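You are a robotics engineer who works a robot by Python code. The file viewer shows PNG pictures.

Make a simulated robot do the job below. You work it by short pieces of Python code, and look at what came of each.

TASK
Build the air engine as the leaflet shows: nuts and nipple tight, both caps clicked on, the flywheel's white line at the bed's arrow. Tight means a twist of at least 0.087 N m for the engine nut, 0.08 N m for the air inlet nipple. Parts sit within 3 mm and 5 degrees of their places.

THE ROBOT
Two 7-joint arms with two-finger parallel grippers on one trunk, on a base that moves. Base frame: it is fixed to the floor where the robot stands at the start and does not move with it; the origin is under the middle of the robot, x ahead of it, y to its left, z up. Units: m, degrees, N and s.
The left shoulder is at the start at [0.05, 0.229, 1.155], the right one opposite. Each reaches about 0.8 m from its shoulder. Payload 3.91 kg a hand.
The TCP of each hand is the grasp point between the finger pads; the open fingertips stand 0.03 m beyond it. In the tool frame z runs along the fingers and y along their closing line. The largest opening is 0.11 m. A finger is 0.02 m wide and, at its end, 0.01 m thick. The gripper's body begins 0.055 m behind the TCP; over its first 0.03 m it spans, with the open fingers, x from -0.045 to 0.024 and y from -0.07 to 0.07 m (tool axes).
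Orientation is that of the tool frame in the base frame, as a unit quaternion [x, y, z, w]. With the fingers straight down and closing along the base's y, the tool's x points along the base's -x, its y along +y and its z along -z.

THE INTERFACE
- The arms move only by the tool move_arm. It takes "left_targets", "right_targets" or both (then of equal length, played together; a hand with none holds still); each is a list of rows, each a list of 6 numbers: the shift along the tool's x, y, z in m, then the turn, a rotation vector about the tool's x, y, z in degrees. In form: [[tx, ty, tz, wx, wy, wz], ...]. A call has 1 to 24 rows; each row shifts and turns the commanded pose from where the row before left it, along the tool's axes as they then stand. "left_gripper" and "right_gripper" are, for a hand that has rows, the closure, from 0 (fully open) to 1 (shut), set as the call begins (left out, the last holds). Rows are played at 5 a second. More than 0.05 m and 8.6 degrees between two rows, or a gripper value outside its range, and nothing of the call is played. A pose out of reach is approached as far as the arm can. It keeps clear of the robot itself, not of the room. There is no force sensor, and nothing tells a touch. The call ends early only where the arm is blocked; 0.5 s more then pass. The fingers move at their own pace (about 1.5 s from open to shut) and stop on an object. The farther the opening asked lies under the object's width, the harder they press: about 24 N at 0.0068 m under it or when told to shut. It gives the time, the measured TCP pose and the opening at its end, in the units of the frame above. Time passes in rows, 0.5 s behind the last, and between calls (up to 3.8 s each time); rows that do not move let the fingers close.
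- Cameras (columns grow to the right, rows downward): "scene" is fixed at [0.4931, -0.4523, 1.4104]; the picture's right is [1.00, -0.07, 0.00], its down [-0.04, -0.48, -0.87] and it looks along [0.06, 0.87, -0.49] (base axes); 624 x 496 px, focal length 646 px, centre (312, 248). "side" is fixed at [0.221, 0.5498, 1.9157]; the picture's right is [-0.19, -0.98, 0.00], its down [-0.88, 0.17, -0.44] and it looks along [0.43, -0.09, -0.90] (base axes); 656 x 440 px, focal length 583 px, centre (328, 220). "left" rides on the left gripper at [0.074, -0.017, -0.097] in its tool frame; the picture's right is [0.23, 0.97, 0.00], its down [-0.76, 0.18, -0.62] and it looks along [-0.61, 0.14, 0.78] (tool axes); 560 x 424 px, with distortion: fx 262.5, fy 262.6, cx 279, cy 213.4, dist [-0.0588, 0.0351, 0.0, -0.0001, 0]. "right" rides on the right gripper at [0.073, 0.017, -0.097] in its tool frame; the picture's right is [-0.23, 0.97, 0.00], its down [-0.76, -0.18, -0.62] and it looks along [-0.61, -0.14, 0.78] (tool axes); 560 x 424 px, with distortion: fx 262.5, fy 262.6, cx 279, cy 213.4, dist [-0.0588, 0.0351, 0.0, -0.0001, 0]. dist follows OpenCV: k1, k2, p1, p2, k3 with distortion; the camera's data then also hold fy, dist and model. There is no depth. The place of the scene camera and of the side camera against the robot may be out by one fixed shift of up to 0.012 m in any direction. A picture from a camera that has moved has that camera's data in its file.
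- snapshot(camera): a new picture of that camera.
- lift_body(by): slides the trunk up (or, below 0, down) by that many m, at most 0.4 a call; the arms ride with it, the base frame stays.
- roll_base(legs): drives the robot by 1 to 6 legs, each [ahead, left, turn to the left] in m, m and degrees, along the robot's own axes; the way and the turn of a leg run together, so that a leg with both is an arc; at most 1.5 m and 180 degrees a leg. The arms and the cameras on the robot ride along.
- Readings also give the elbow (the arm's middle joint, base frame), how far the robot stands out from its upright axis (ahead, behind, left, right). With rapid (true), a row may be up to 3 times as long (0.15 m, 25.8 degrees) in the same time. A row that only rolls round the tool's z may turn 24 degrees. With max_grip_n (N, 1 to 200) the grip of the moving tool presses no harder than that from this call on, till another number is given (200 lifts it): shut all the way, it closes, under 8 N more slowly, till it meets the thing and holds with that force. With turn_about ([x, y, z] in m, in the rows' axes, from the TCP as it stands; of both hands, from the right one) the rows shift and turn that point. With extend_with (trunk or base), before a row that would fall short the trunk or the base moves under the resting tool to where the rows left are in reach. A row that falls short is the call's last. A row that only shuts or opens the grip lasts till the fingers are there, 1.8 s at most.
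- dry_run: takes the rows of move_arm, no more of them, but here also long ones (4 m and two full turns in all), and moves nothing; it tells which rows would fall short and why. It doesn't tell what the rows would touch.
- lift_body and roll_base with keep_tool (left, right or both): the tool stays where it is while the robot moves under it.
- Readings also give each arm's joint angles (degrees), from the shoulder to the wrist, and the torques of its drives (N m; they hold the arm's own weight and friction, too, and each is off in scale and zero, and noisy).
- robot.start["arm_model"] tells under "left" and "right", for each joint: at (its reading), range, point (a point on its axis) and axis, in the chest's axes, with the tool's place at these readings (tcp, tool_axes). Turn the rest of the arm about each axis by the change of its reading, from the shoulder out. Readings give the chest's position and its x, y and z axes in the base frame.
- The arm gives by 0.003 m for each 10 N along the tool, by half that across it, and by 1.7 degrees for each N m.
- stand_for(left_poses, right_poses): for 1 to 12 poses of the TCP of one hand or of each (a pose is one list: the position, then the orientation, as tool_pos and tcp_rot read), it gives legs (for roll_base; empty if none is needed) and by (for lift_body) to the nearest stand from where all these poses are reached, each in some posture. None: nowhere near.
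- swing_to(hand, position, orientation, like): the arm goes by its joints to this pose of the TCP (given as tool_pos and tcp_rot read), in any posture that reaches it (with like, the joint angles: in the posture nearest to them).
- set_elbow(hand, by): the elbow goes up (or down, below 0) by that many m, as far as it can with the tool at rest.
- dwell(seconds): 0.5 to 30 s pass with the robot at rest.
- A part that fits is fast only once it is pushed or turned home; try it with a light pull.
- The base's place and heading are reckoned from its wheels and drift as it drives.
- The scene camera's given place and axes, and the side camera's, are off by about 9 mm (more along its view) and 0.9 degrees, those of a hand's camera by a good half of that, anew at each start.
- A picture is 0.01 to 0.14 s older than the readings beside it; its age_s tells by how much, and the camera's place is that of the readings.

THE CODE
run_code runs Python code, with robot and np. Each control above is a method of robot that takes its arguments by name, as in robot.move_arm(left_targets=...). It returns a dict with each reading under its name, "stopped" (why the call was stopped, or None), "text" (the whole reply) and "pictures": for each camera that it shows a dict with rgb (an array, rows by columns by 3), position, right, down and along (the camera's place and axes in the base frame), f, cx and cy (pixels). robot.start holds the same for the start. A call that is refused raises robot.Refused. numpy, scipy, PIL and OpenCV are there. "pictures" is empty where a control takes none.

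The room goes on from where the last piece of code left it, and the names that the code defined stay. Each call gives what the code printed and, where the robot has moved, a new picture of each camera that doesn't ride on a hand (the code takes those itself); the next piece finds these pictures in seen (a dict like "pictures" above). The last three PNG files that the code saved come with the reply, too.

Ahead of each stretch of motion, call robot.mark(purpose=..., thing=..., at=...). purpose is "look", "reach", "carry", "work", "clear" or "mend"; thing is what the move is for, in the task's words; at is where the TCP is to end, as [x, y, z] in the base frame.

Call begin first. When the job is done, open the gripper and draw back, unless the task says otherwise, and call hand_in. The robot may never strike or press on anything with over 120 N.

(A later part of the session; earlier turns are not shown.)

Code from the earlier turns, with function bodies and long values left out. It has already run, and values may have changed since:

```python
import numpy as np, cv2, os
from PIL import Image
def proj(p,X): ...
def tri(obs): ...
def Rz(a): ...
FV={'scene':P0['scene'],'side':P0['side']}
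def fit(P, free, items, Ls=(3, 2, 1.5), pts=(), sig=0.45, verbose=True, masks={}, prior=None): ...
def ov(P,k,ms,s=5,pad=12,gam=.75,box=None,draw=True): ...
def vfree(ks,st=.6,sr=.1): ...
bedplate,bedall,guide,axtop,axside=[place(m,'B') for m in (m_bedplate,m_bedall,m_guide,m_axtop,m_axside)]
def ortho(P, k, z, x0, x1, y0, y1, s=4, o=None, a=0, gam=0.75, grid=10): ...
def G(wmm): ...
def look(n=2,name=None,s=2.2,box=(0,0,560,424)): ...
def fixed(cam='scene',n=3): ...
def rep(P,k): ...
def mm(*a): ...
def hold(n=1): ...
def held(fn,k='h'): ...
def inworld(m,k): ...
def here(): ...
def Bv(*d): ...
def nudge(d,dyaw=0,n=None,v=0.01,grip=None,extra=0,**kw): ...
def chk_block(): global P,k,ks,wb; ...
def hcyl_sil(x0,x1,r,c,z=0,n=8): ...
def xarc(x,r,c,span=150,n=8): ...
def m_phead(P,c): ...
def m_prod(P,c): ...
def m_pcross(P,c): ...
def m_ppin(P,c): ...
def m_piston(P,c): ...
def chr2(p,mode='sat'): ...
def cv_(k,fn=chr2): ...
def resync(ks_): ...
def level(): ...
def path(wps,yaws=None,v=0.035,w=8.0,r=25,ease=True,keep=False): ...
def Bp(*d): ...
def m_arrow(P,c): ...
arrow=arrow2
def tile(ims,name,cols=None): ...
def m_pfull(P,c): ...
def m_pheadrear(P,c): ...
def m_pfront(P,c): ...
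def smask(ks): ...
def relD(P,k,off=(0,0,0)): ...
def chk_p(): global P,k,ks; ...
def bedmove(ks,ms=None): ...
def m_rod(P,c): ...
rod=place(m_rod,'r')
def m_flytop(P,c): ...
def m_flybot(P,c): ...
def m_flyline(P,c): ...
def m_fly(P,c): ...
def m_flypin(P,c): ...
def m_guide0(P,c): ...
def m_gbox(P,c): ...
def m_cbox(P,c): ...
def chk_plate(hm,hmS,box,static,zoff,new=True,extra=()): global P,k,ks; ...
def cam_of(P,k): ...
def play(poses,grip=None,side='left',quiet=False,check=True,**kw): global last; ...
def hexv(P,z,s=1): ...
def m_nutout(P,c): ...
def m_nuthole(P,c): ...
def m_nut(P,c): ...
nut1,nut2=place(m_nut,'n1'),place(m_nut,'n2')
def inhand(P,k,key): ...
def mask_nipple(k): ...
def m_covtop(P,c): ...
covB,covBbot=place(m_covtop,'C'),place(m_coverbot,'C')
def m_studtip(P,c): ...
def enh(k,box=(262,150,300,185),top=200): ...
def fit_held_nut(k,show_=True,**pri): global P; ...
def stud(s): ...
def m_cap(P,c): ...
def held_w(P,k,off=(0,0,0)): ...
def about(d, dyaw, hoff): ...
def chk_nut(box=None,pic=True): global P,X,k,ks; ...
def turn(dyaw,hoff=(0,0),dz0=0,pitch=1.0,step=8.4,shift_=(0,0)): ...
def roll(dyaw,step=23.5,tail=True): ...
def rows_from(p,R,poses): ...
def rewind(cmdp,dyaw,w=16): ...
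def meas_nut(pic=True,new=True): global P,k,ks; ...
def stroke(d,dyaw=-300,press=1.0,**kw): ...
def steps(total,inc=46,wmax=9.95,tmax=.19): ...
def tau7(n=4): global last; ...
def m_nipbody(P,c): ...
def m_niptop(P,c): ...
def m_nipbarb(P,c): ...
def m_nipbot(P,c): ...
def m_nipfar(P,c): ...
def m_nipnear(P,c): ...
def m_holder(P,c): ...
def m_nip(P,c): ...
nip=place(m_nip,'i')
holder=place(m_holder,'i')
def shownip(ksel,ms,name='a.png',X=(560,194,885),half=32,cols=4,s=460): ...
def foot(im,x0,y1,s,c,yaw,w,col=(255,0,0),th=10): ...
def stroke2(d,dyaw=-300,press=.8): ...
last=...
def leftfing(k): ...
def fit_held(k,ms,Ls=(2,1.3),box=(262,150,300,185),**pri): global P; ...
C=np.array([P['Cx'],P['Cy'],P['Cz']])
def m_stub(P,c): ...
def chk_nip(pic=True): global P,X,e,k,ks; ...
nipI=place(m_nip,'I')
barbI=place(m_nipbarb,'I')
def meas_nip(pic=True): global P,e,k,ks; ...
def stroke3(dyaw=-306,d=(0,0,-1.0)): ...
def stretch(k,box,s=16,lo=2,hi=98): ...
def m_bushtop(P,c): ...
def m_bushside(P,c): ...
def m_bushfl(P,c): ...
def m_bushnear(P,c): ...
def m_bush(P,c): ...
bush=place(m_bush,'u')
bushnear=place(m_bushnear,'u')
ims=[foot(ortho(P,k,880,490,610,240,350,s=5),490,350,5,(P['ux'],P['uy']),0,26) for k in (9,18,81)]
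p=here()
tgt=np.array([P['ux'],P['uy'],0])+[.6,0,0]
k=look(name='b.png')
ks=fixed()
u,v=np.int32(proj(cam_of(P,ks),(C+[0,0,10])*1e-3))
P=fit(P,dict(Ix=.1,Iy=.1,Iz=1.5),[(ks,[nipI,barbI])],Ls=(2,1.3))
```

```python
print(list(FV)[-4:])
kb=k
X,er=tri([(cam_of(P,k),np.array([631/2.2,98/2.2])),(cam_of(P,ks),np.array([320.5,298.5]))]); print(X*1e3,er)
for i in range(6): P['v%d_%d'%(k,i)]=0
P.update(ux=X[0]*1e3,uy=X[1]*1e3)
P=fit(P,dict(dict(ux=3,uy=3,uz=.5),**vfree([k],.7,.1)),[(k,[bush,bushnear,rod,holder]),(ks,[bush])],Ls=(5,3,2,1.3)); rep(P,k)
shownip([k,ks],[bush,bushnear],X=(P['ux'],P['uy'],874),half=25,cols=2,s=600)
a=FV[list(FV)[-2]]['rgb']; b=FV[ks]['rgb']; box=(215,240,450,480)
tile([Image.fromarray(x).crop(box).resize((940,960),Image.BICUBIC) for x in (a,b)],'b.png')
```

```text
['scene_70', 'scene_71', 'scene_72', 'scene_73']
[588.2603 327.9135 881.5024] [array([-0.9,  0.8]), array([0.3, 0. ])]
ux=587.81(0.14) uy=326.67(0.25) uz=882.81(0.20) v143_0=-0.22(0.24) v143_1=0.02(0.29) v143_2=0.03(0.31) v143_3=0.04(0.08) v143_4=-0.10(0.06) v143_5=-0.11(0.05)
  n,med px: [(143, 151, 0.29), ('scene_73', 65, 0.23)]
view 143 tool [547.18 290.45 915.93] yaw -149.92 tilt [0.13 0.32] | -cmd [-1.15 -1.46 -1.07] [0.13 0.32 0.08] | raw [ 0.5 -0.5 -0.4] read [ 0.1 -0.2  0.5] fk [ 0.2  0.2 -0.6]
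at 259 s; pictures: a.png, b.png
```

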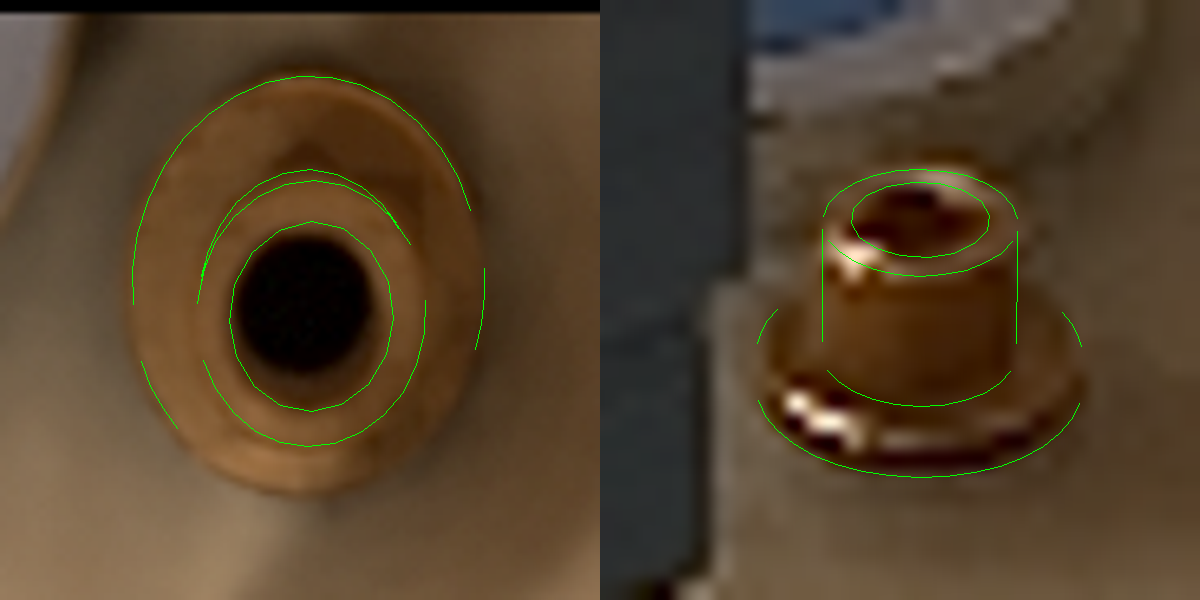

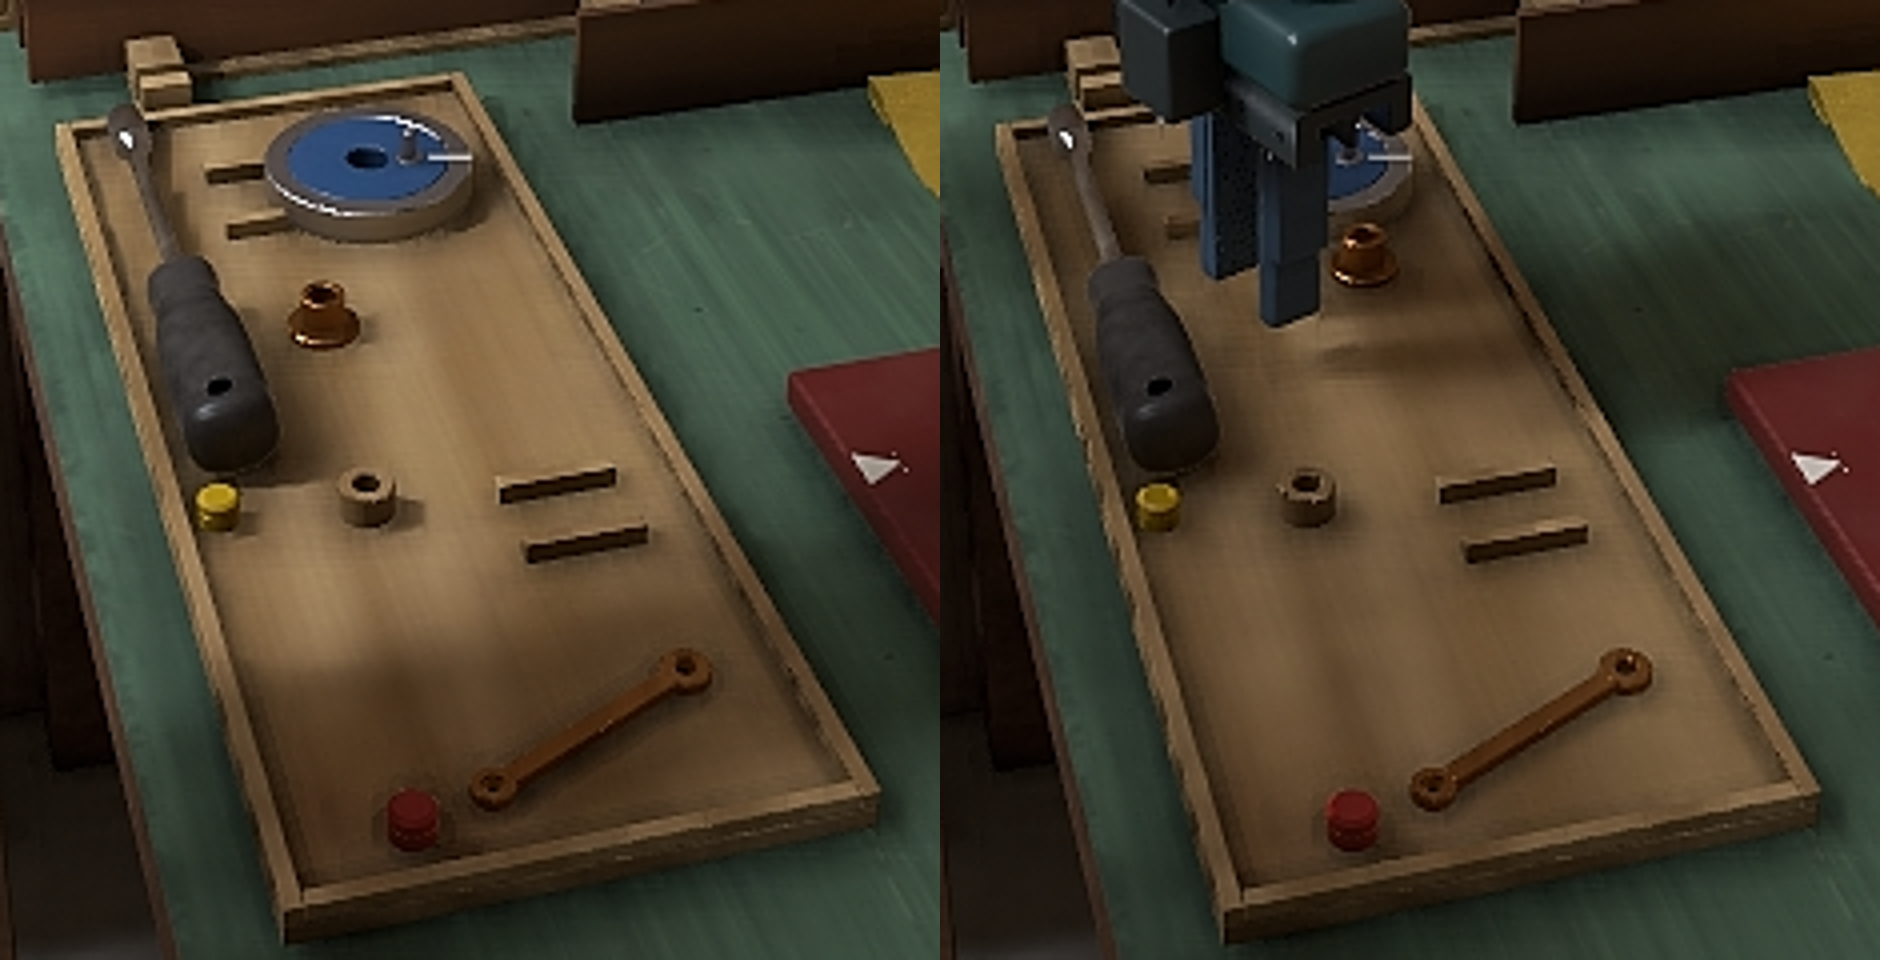

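```python
robot.mark(purpose='reach',thing='bush',at=[.5878,.3267,.9025])
p=here(); tgt=np.array([P['ux'],P['uy'],0])+[.2,.2,0]
play(path([[p[0]+8,p[1]+7,928],[tgt[0],tgt[1],930],[tgt[0],tgt[1],917]],-85,r=12))
k=look(name='b.png'); ks=fixed()
P=fit(P,vfree([k],.8,.1),[(k,[bush,bushnear])],Ls=(4,2,1.3)); rep(P,k); inhand(P,k,'u')
tile([ov(P,k,[bush,bushnear],s=7,box=(225,90,345,220))],'a.png')
```

```text
t261.2 pos [0.5863 0.3261 0.9181] yaw -85.06 err mm [-1.71 -0.77  1.1 ] rot [ 0.07  0.25 -0.06] w 0.0259 stop None
   q [-45.7, 50.7, 57.4, 120.2, 68.9, -106.7, -68.0] tau [0.21, 7.37, 5.26, 2.57, -0.12, 0.08, -0.07]
v144_0=-0.10(0.27) v144_1=-0.17(0.28) v144_2=0.08(0.51) v144_3=-0.00(0.09) v144_4=-0.01(0.09) v144_5=-0.01(0.10)
  n,med px: [(144, 75, 0.24)]
view 144 tool [586.96 326.38 917.19] yaw -85.05 tilt [0.02 0.24] | -cmd [-1.05 -0.49  0.19] [ 0.02  0.24 -0.05] | raw [ 0.9  0.2 -0.6] read [-0.7 -0.3  0.9] fk [ 0.6  0.3 -0. ]
u in hand [ -0.19   1.01 -34.37] angle 85.1
at 261 s; pictures: scene, side, b.png, a.png
```

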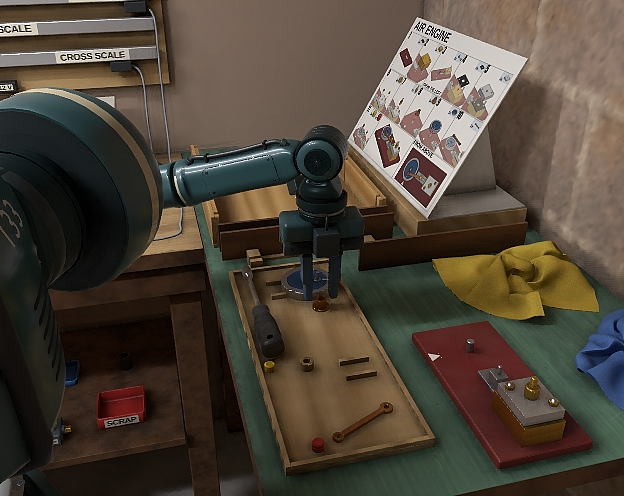

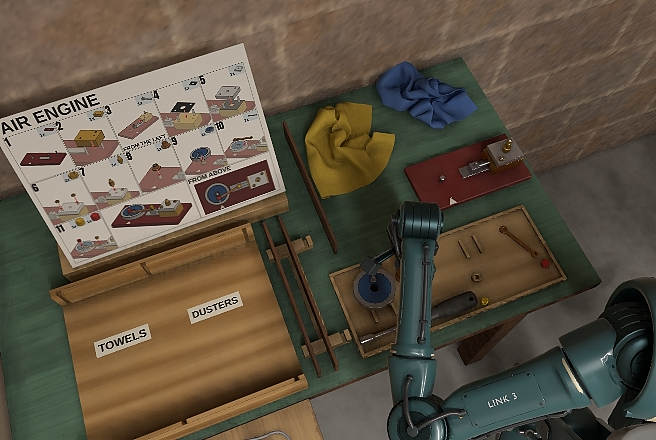

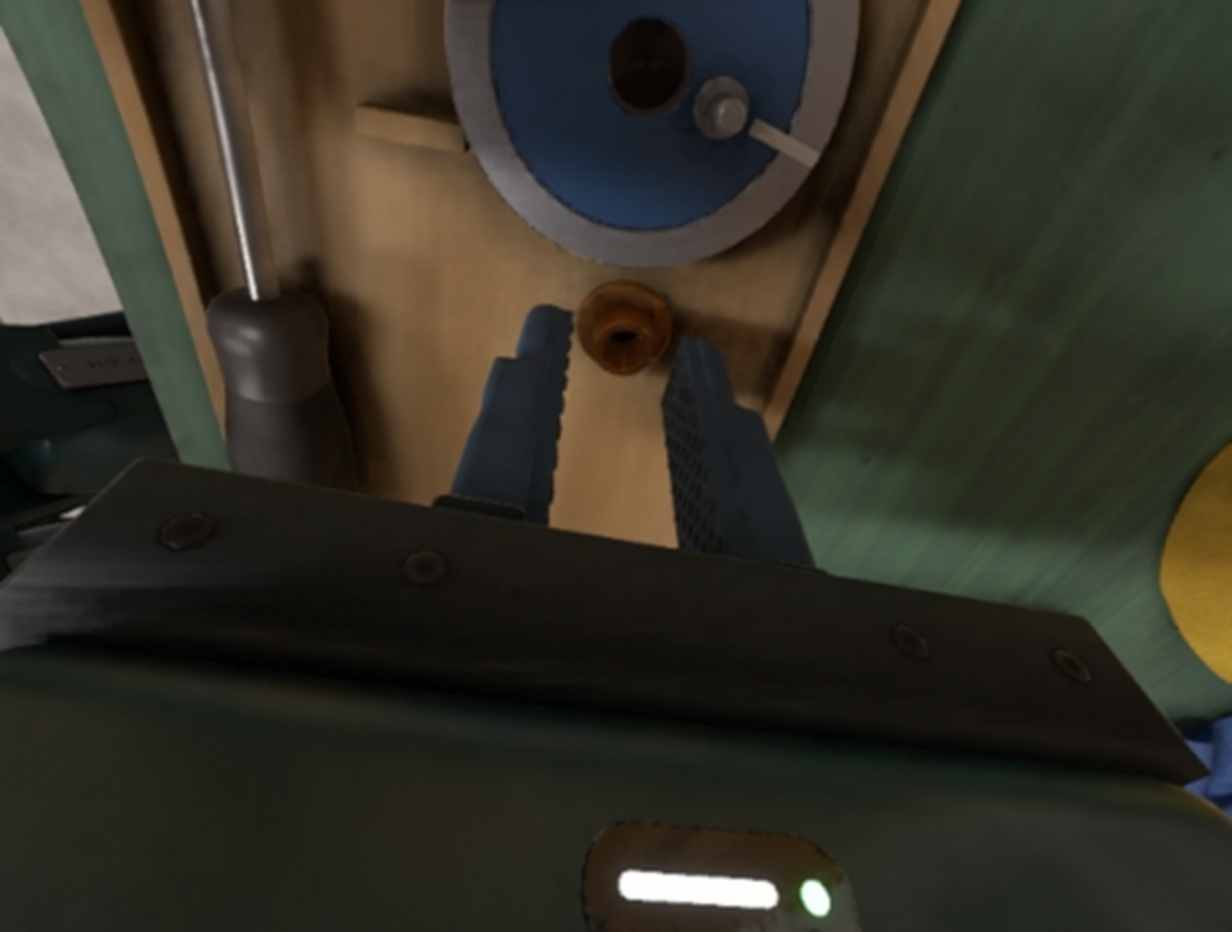

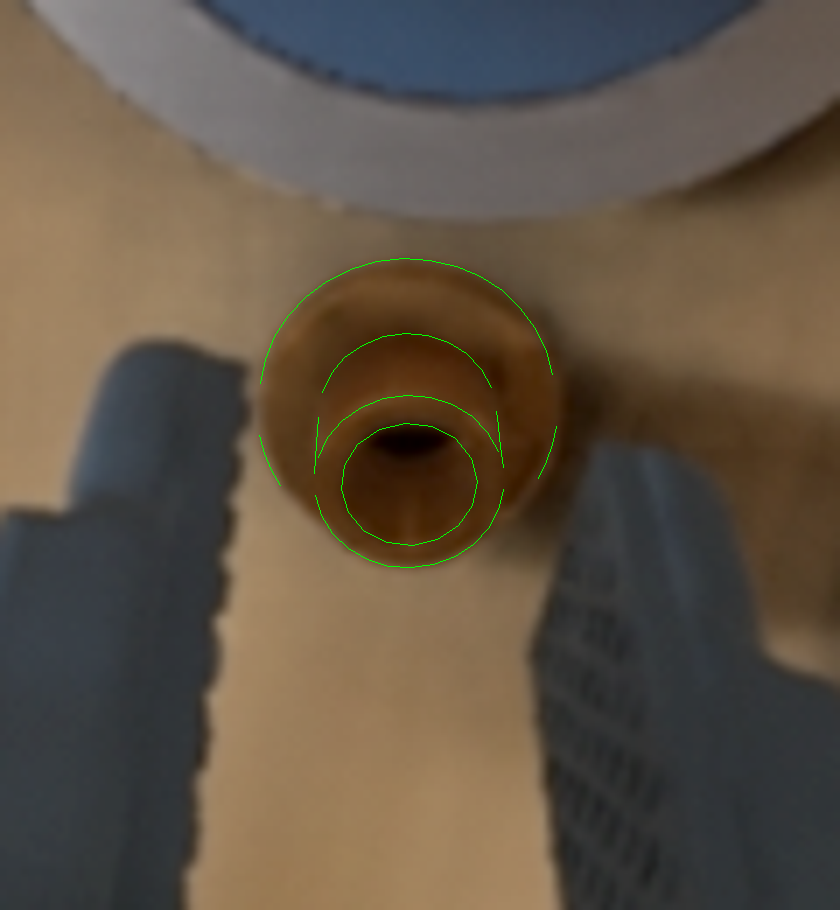

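```python
nudge([.5,.1,-14],n=2)
k=look()
P=fit(P,vfree([k],.8,.1),[(k,[bush,bushnear])],Ls=(3,2,1.3)); rep(P,k); d=inhand(P,k,'u'); k0=k
assert np.abs(d[:2]).max()<2.5 and abs(d[2]+20.5)<2
play(hold(1),grip=1.0)
k=look()
P.update(hx=d[0],hy=0,hz=d[2],ha=0,hrx=0,hry=0)
hbush=held(m_bush); hbushn=held(m_bushnear)
e=fit_held(k,[hbush,hbushn],hx=1,hy=.3,hz=.4,hrx=1,hry=1.5)
tile([ov(P,k0,[bush,bushnear],s=9,box=(235,115,335,215)),ov(P,('f',e),[hbush,hbushn],s=9,box=(235,115,335,215))],'a.png')
```

```text
t262.1 pos [0.5868 0.3257 0.9032] yaw -85.06 err mm [-1.71 -1.27  0.2 ] rot [-0.1   0.4  -0.06] w 0.0259 stop None
   q [-45.8, 50.0, 55.2, 119.5, 67.4, -104.5, -68.6] tau [0.28, 7.33, 5.25, 2.74, -0.1, 0.0, -0.01]
v145_0=-0.18(0.25) v145_1=-0.42(0.25) v145_2=-0.18(0.49) v145_3=0.03(0.09) v145_4=-0.01(0.10) v145_5=-0.01(0.10)
  n,med px: [(145, 77, 0.3)]
view 145 tool [587.12 326.39 902.91] yaw -85.03 tilt [-0.09  0.35] | -cmd [-1.39 -0.58 -0.09] [-0.09  0.35 -0.03] | raw [ 1.  -0.1  0. ] read [-0.3 -0.7  0.3] fk [0.8 0.3 0.1]
u in hand [ -0.24   0.84 -20.09] angle 85.0
t262.6 pos [0.5866 0.3258 0.9033] yaw -84.97 err mm [-1.91 -1.17  0.3 ] rot [-0.1   0.4   0.03] w 0.0148 stop None
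   q [-45.9, 50.0, 55.2, 119.6, 67.4, -104.5, -68.6] tau [0.66, 8.08, 4.71, 2.44, -0.03, 0.03, -0.01]
hx=-0.45(0.19) hy=0.20(0.10) hz=-19.95(0.35) hrx=-0.44(0.63) hry=-1.35(0.59)
  n,med px: [(('f', 147), 60, 0.31)]
at 263 s; pictures: scene, side, a.png
```

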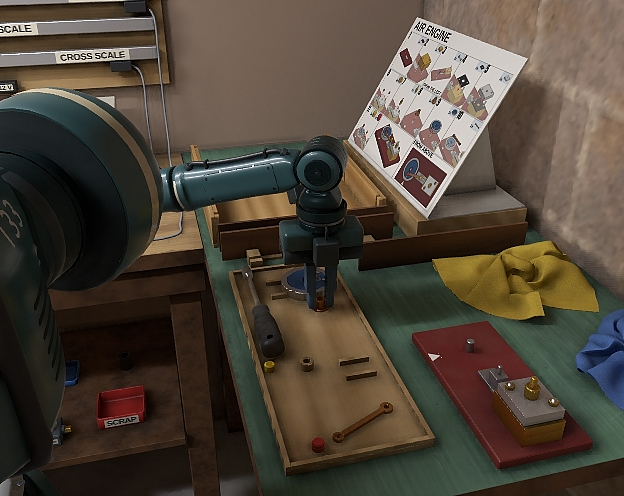

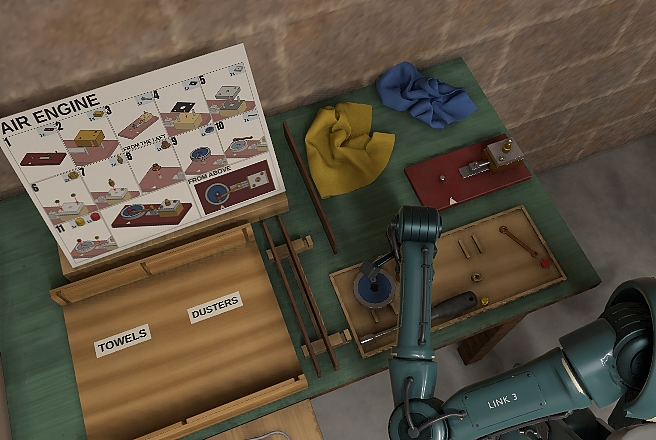

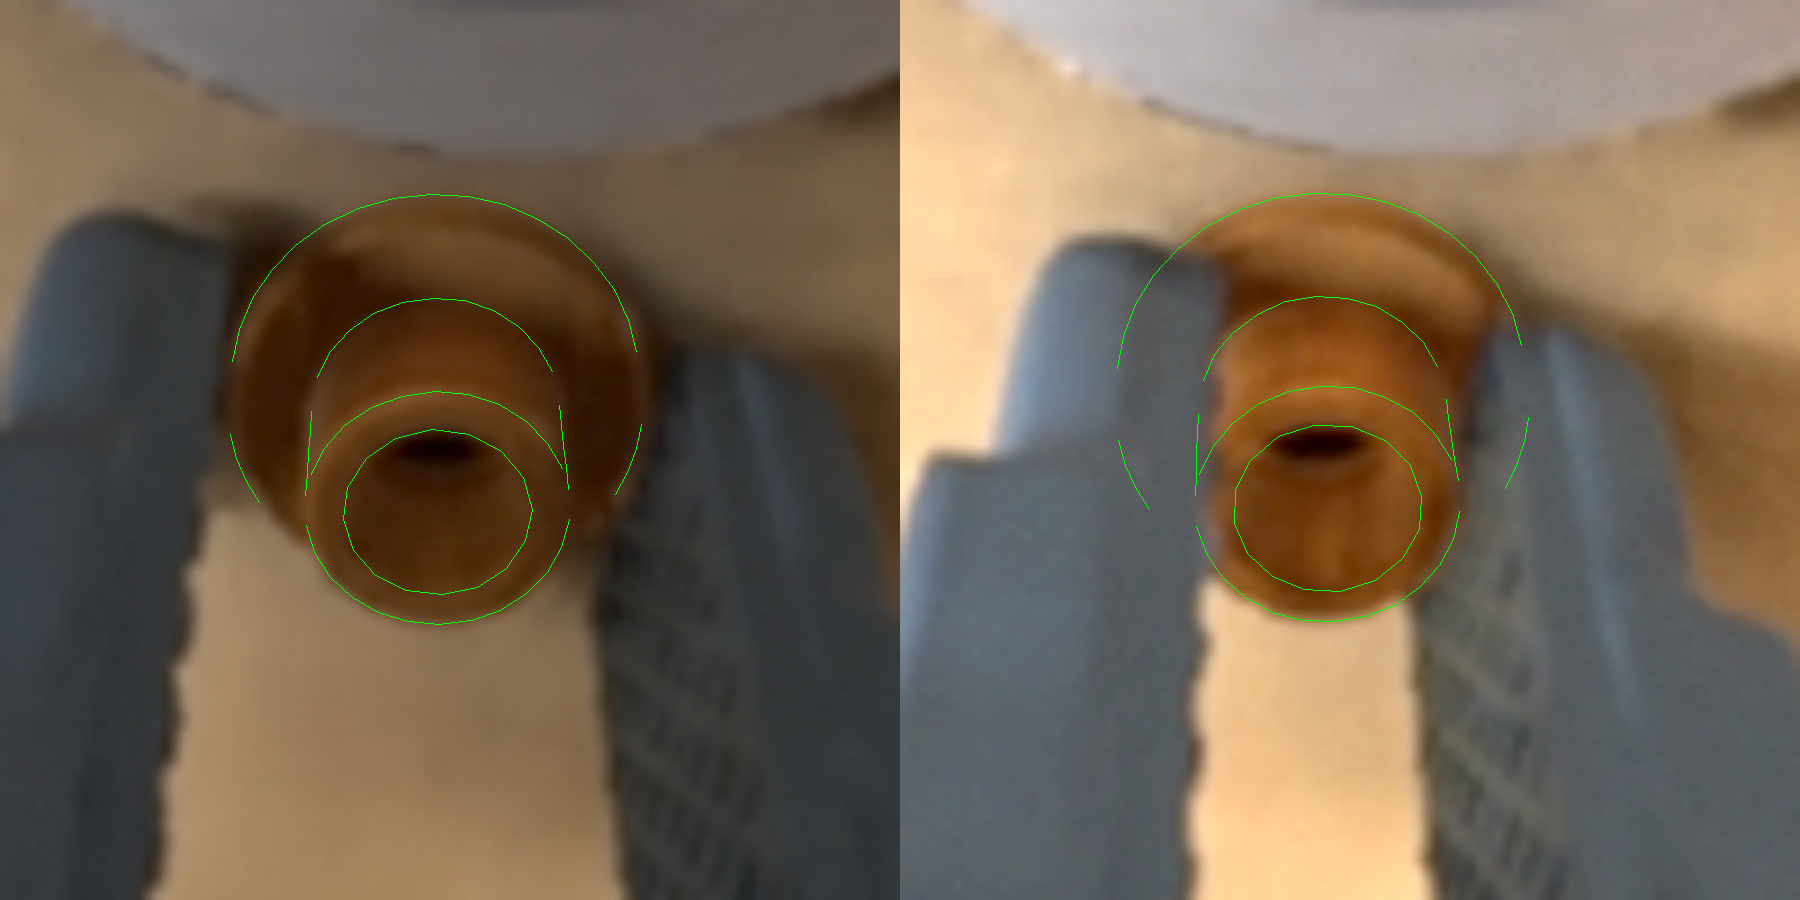

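```python
A=np.array([P['Bx'],P['By'],P['Bz']])+Bv(P['Ax'],0,P['aH']); print(A)
robot.mark(purpose='carry',thing='bush',at=[round(A[0]/1e3,4),round(A[1]/1e3,4),.9105])
yw=-25; h=np.array([-.3,.1,0]); tgt=A-Rz(yw)@h+[0,0,4+15.6+20]-np.array([.3,.5,0])
p=here()
play(path([[p[0],p[1],950],[tgt[0],tgt[1],955],tgt],yw,r=20))
P.update(hrx=0,hry=-.4)
statA=[bedplate,arrow,guide]
def chk_bush(pic=True):
    global P,k,ks,X,e
    k=look(); ks=fixed()
    P=fit(P,vfree([k],.6,.08),[(k,statA+[covB])],Ls=(3,2,1.3),verbose=False); rep(P,k)
    e=fit_held(k,[hbush,hbushn],hx=.4,hy=.2,hz=.2,hrx=.4,hry=.8)
    X=held_w(P,k,(0,0,-P['uH'])); print('bush bottom - axle top',np.round(X-A,2),' above bed',round(X[2]-P['Bz'],2))
    u,v=np.int32(proj(cam_of(P,ks),(A+[0,0,5])*1e-3))
    if pic: tile([ov(P,k,statA+[axtop,inworld(hbush,k)],s=8,box=(225,95,335,205),gam=.6),ov(P,ks,[inworld(hbush,k),axtop],s=14,box=(u-30,v-32,u+32,v+30))],'a.png')
chk_bush(); tile([ov(P,k,statA+[covB,axtop],s=2.2,box=(0,0,560,424))],'b.png')
```

```text
[769.9948 195.0025 890.2425]
t265.2 pos [0.7692 0.1923 0.9299] yaw -24.82 err mm [-0.72 -1.99  0.06] rot [0.41 0.26 0.18] w 0.0148 stop None
   q [-50.2, 111.9, 30.0, 93.1, 103.5, -67.9, 11.3] tau [8.74, 6.54, 5.4, -0.95, -0.07, 0.12, -0.07]
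view 148 tool [768.72 193.69 931.01] yaw -25.03 tilt [0.26 0.17] | -cmd [-1.21 -0.6   1.16] [ 0.26  0.17 -0.02] | raw [-0.6 -1.1  0.5] read [ 0.5 -1.4 -1.1] fk [-0.7 -0.2 -0.1]
hx=-0.22(0.13) hy=0.20(0.09) hz=-19.96(0.19) hrx=0.06(0.37) hry=-1.95(0.61)
  n,med px: [(('f', 149), 54, 0.6)]
bush bottom - axle top [-1.01 -1.09  5.24]  above bed 20.36
at 265 s; pictures: scene, side, a.png, b.png
```

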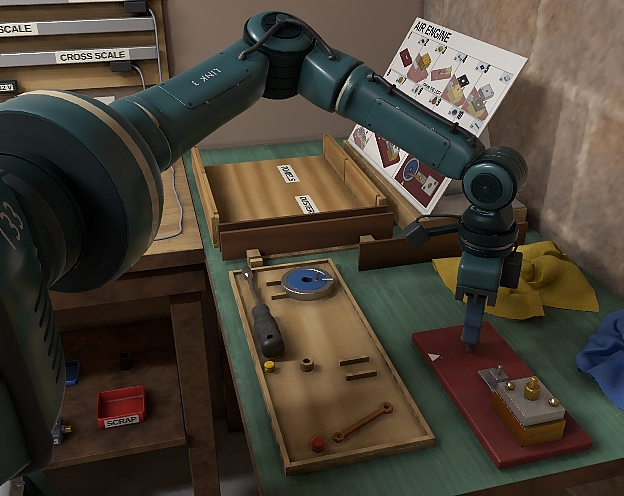

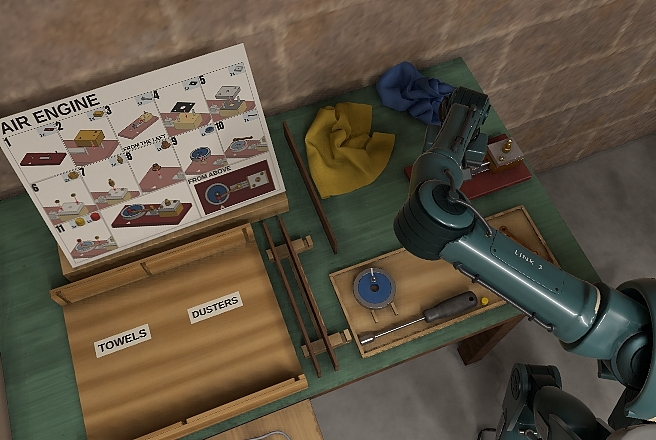

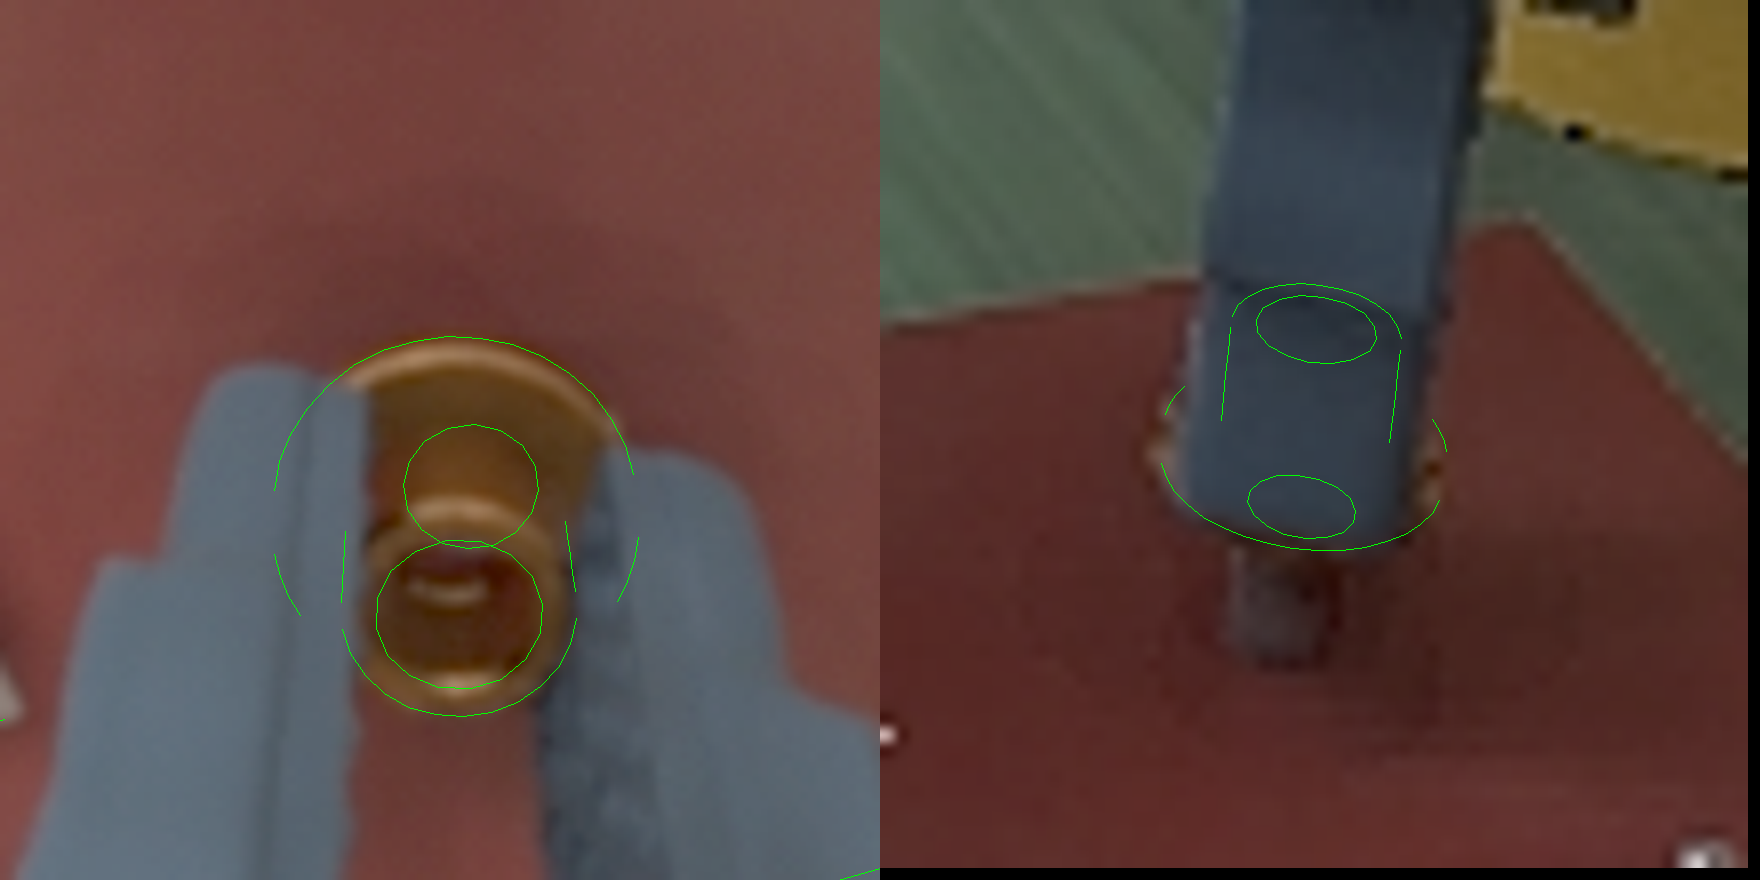

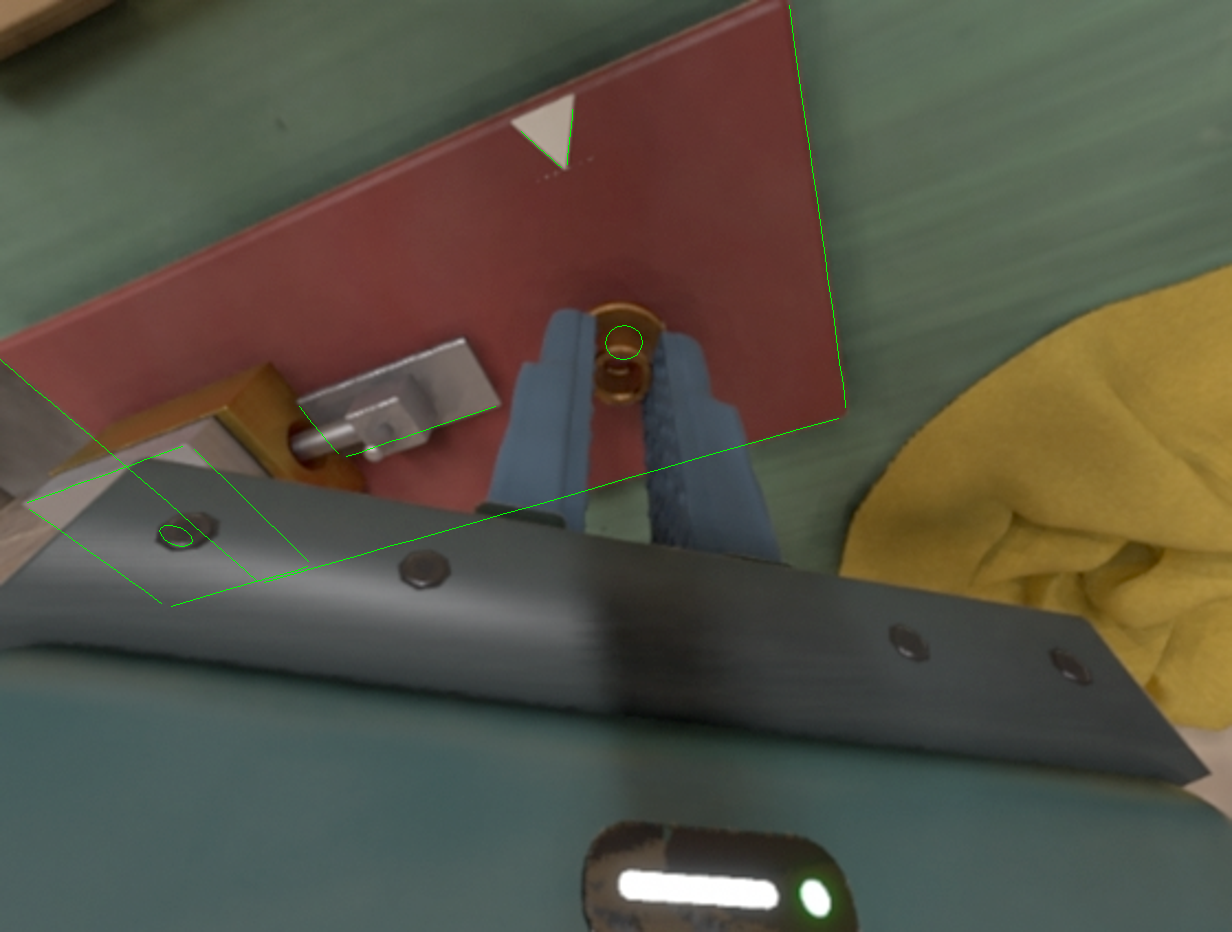

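```python
nudge([.7,.6,-4.2],n=2)
P.update(hrx=0,hry=-.6)
chk_bush()
```

```text
t266.0 pos [0.7698 0.1937 0.9245] yaw -24.96 err mm [-0.82 -1.19 -1.14] rot [0.3  0.29 0.04] w 0.0148 stop None
   q [-51.2, 112.2, 30.0, 92.5, 103.7, -67.1, 10.8] tau [9.15, 7.31, 5.45, -1.38, -0.09, 0.06, 0.03]
view 150 tool [769.86 194.82 925.64] yaw -25.03 tilt [0.28 0.23] | -cmd [-0.77 -0.06  0.  ] [ 0.28  0.23 -0.03] | raw [-0.7 -0.3 -0.5] read [-0.1 -1.1 -1.1] fk [-0.5 -0.3  0. ]
hx=-0.04(0.13) hy=0.27(0.09) hz=-19.97(0.19) hrx=0.08(0.36) hry=-2.32(0.55)
  n,med px: [(('f', 151), 55, 0.42)]
bush bottom - axle top [ 0.38  0.01 -0.13]  above bed 14.99
at 266 s; pictures: scene, side, a.png
```

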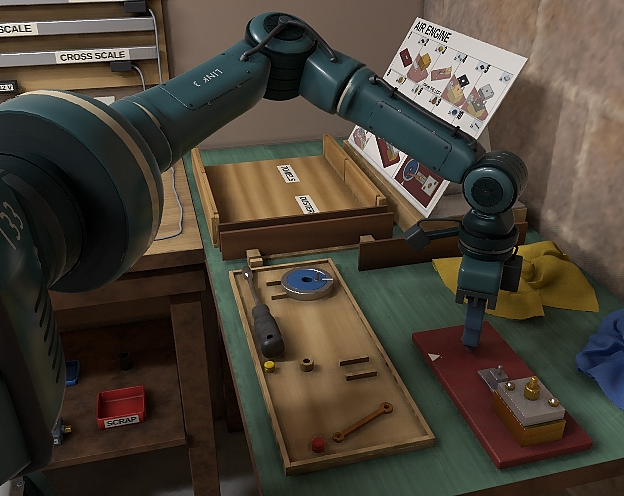

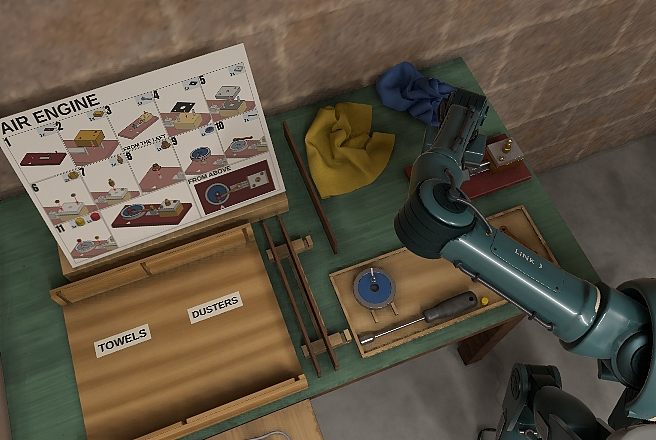

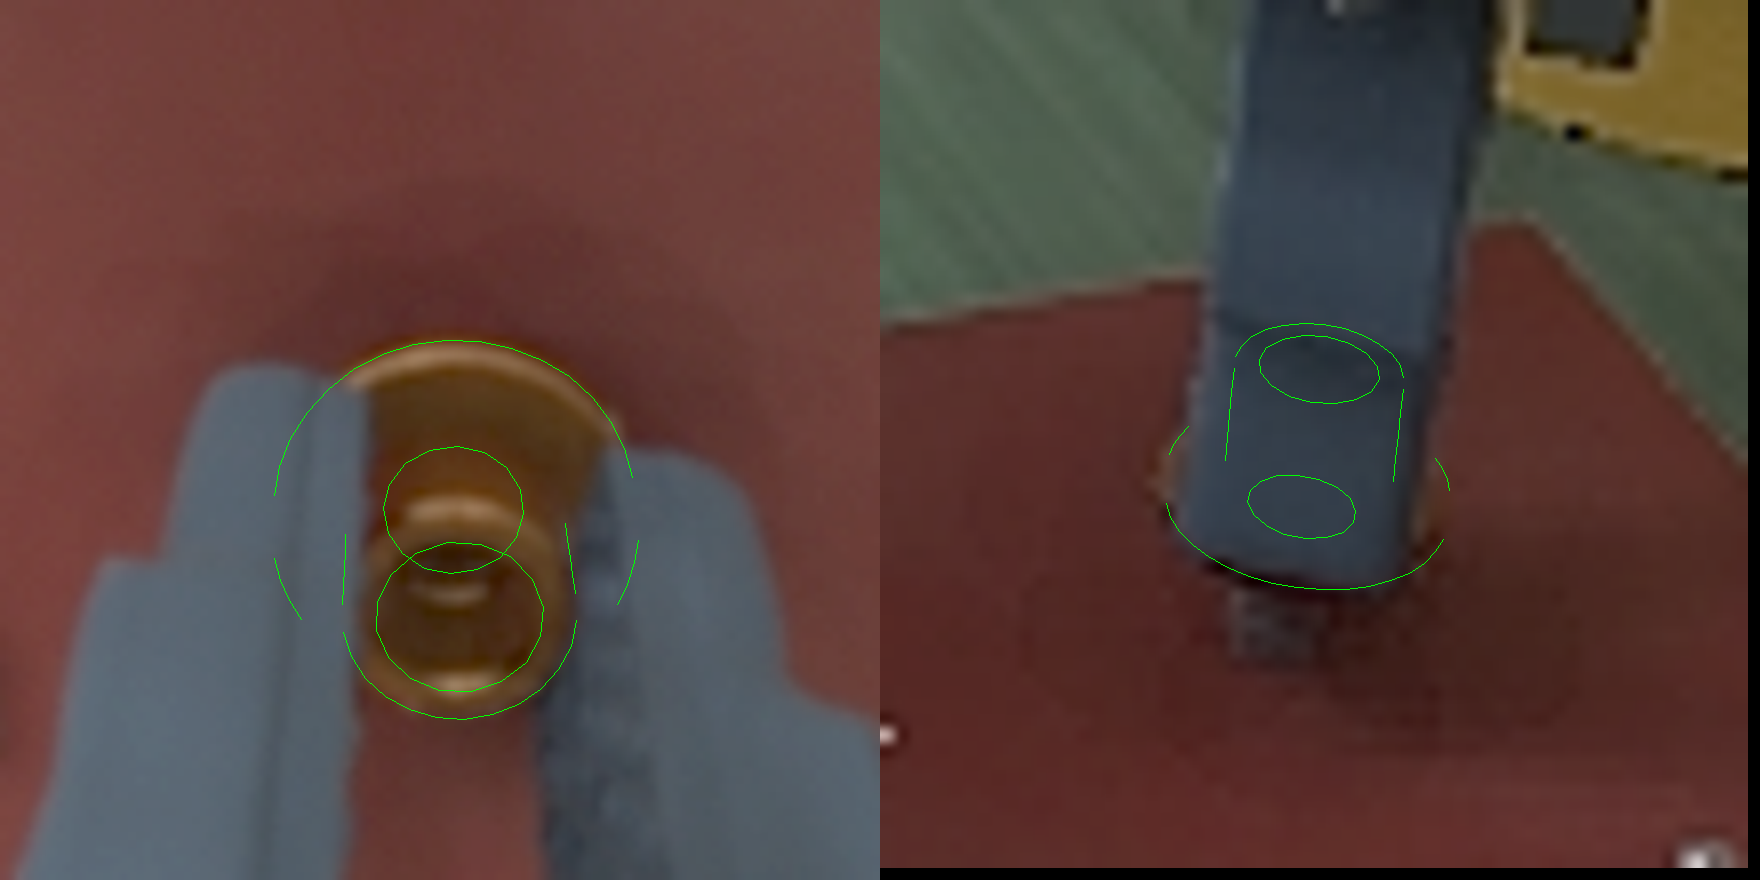

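```python
z0=last['left_tool_pos'][2]*1e3; t0=last['left_joint torques']
nudge([0,0,-6.5],n=3)
dz=z0-last['left_tool_pos'][2]*1e3; print('went',dz)
if dz>4.8:
    nudge([0,0,-10.5],n=3)
P.update(hrx=0,hry=-.6)
chk_bush()
```

```text
t266.9 pos [0.7691 0.1943 0.9179] yaw -24.96 err mm [-1.52 -0.59 -1.24] rot [0.3  0.29 0.04] w 0.0148 stop None
   q [-52.3, 112.4, 29.9, 92.3, 103.7, -65.9, 10.8] tau [9.21, 7.09, 5.56, -1.37, -0.06, 0.05, 0.0]
went 6.599999999999909
t267.7 pos [0.7694 0.1947 0.9125] yaw -24.96 err mm [-1.22 -0.19  3.86] rot [0.41 0.26 0.04] w 0.0148 stop None
   q [-53.5, 112.7, 29.8, 92.1, 103.7, -64.6, 10.8] tau [7.54, 6.63, 4.73, -1.17, -0.05, 0.31, -0.03]
view 152 tool [770.05 194.92 911.93] yaw -25.10 tilt [0.28 0.16] | -cmd [-0.57  0.04  3.29] [ 0.28  0.16 -0.1 ] | raw [-0.5 -0.9 -0.8] read [-0.7 -0.2  0.6] fk [-1.3 -0.7 -0.6]
hx=0.18(0.13) hy=0.22(0.08) hz=-20.04(0.19) hrx=-0.14(0.36) hry=-1.63(0.55)
  n,med px: [(('f', 153), 56, 0.43)]
bush bottom - axle top [  0.6   -0.01 -13.92]  above bed 1.2
at 268 s; pictures: scene, side, a.png
```

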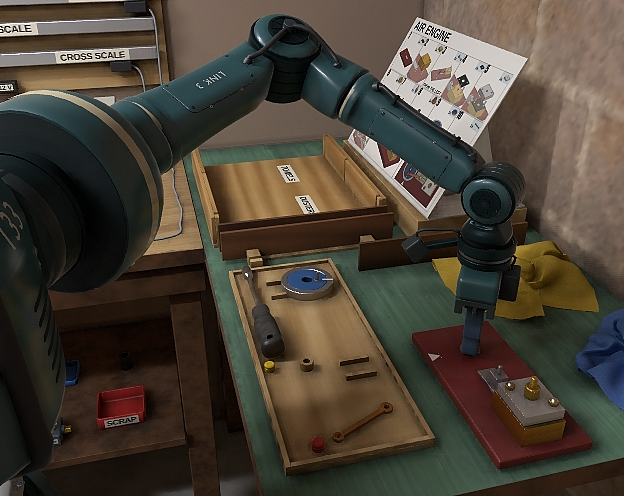

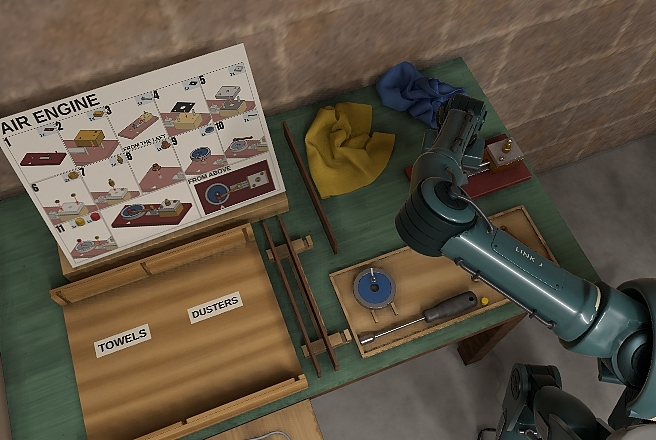

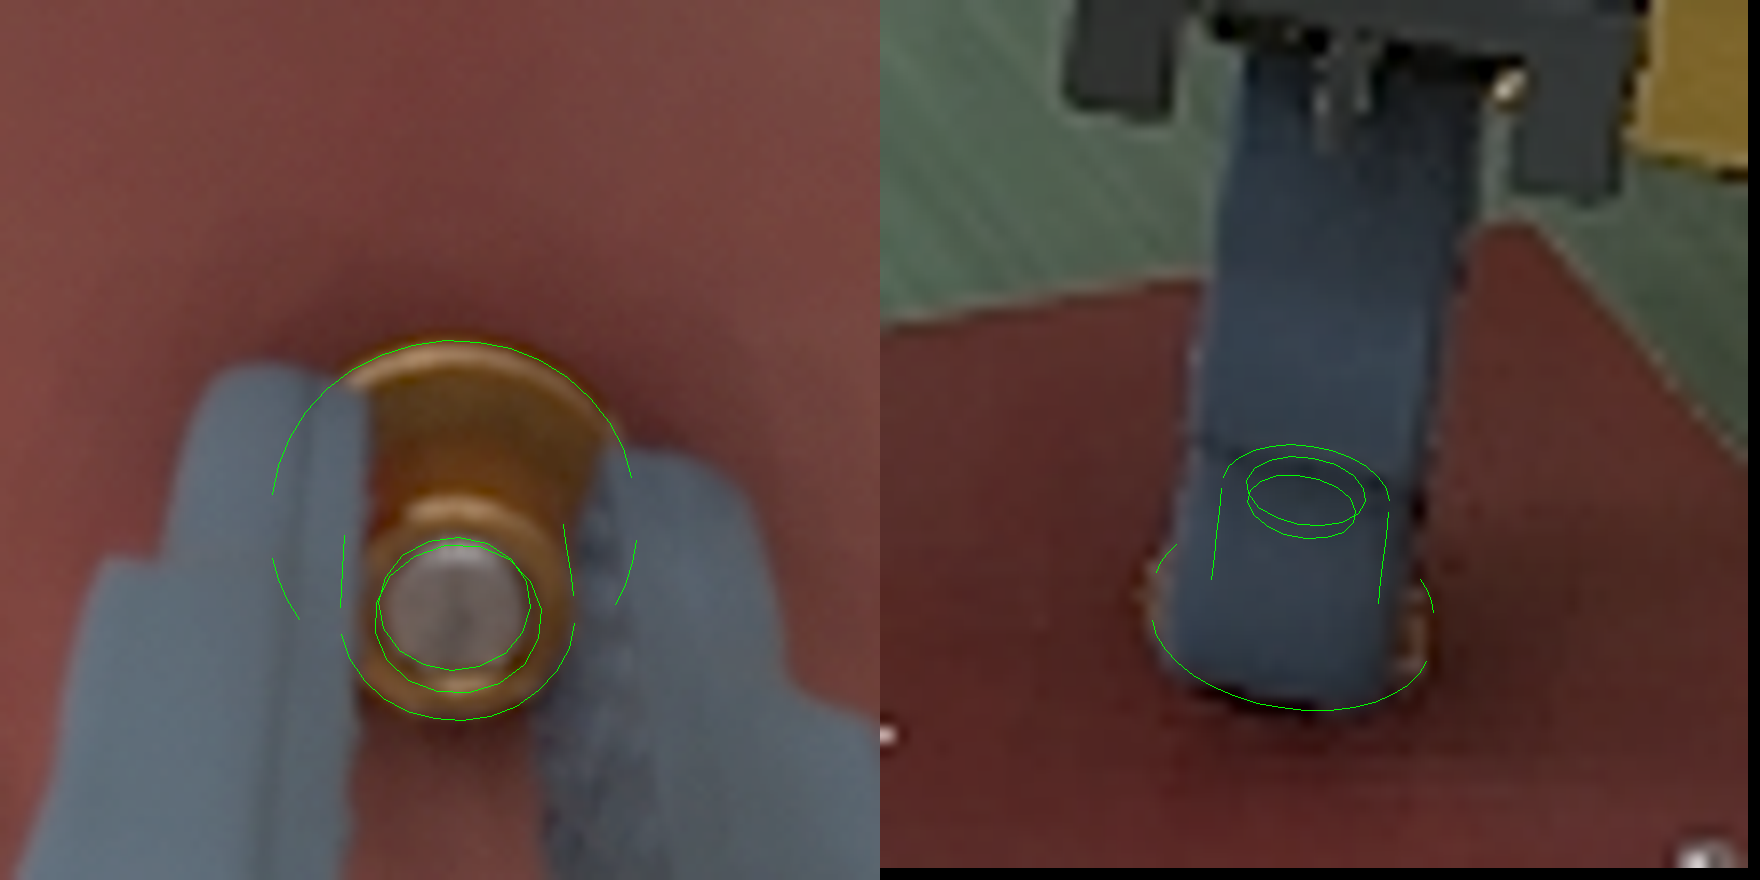

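```python
robot.mark(purpose='work',thing='bush',at=[.770,.195,.911])
kp=k
nudge([0,0,-4],n=2)
P.update(hrx=0,hry=-.6)
chk_bush()
tile([ov(P,q,[axtop],s=14,box=(250,125,315,195),draw=False) for q in (kp,k)],'b.png')
```

```text
t268.3 pos [0.7694 0.1948 0.9124] yaw -24.82 err mm [-1.22 -0.09  7.76] rot [0.25 0.06 0.18] w 0.0148 stop None
   q [-53.7, 112.8, 29.8, 91.9, 103.8, -64.4, 10.6] tau [5.23, 5.85, 2.83, -0.94, -0.11, 0.73, -0.05]
view 154 tool [770.   195.03 911.7 ] yaw -25.08 tilt [0.2  0.03] | -cmd [-0.63  0.14  7.06] [ 0.2   0.03 -0.08] | raw [-0.5 -0.9 -0.6] read [-0.6 -0.2  0.7] fk [-0.  -0.8 -1.3]
hx=0.39(0.12) hy=0.29(0.08) hz=-20.09(0.19) hrx=0.05(0.36) hry=-1.28(0.52)
  n,med px: [(('f', 155), 57, 0.37)]
bush bottom - axle top [  0.78   0.11 -14.21]  above bed 0.91
at 268 s; pictures: scene, side, a.png, b.png
```

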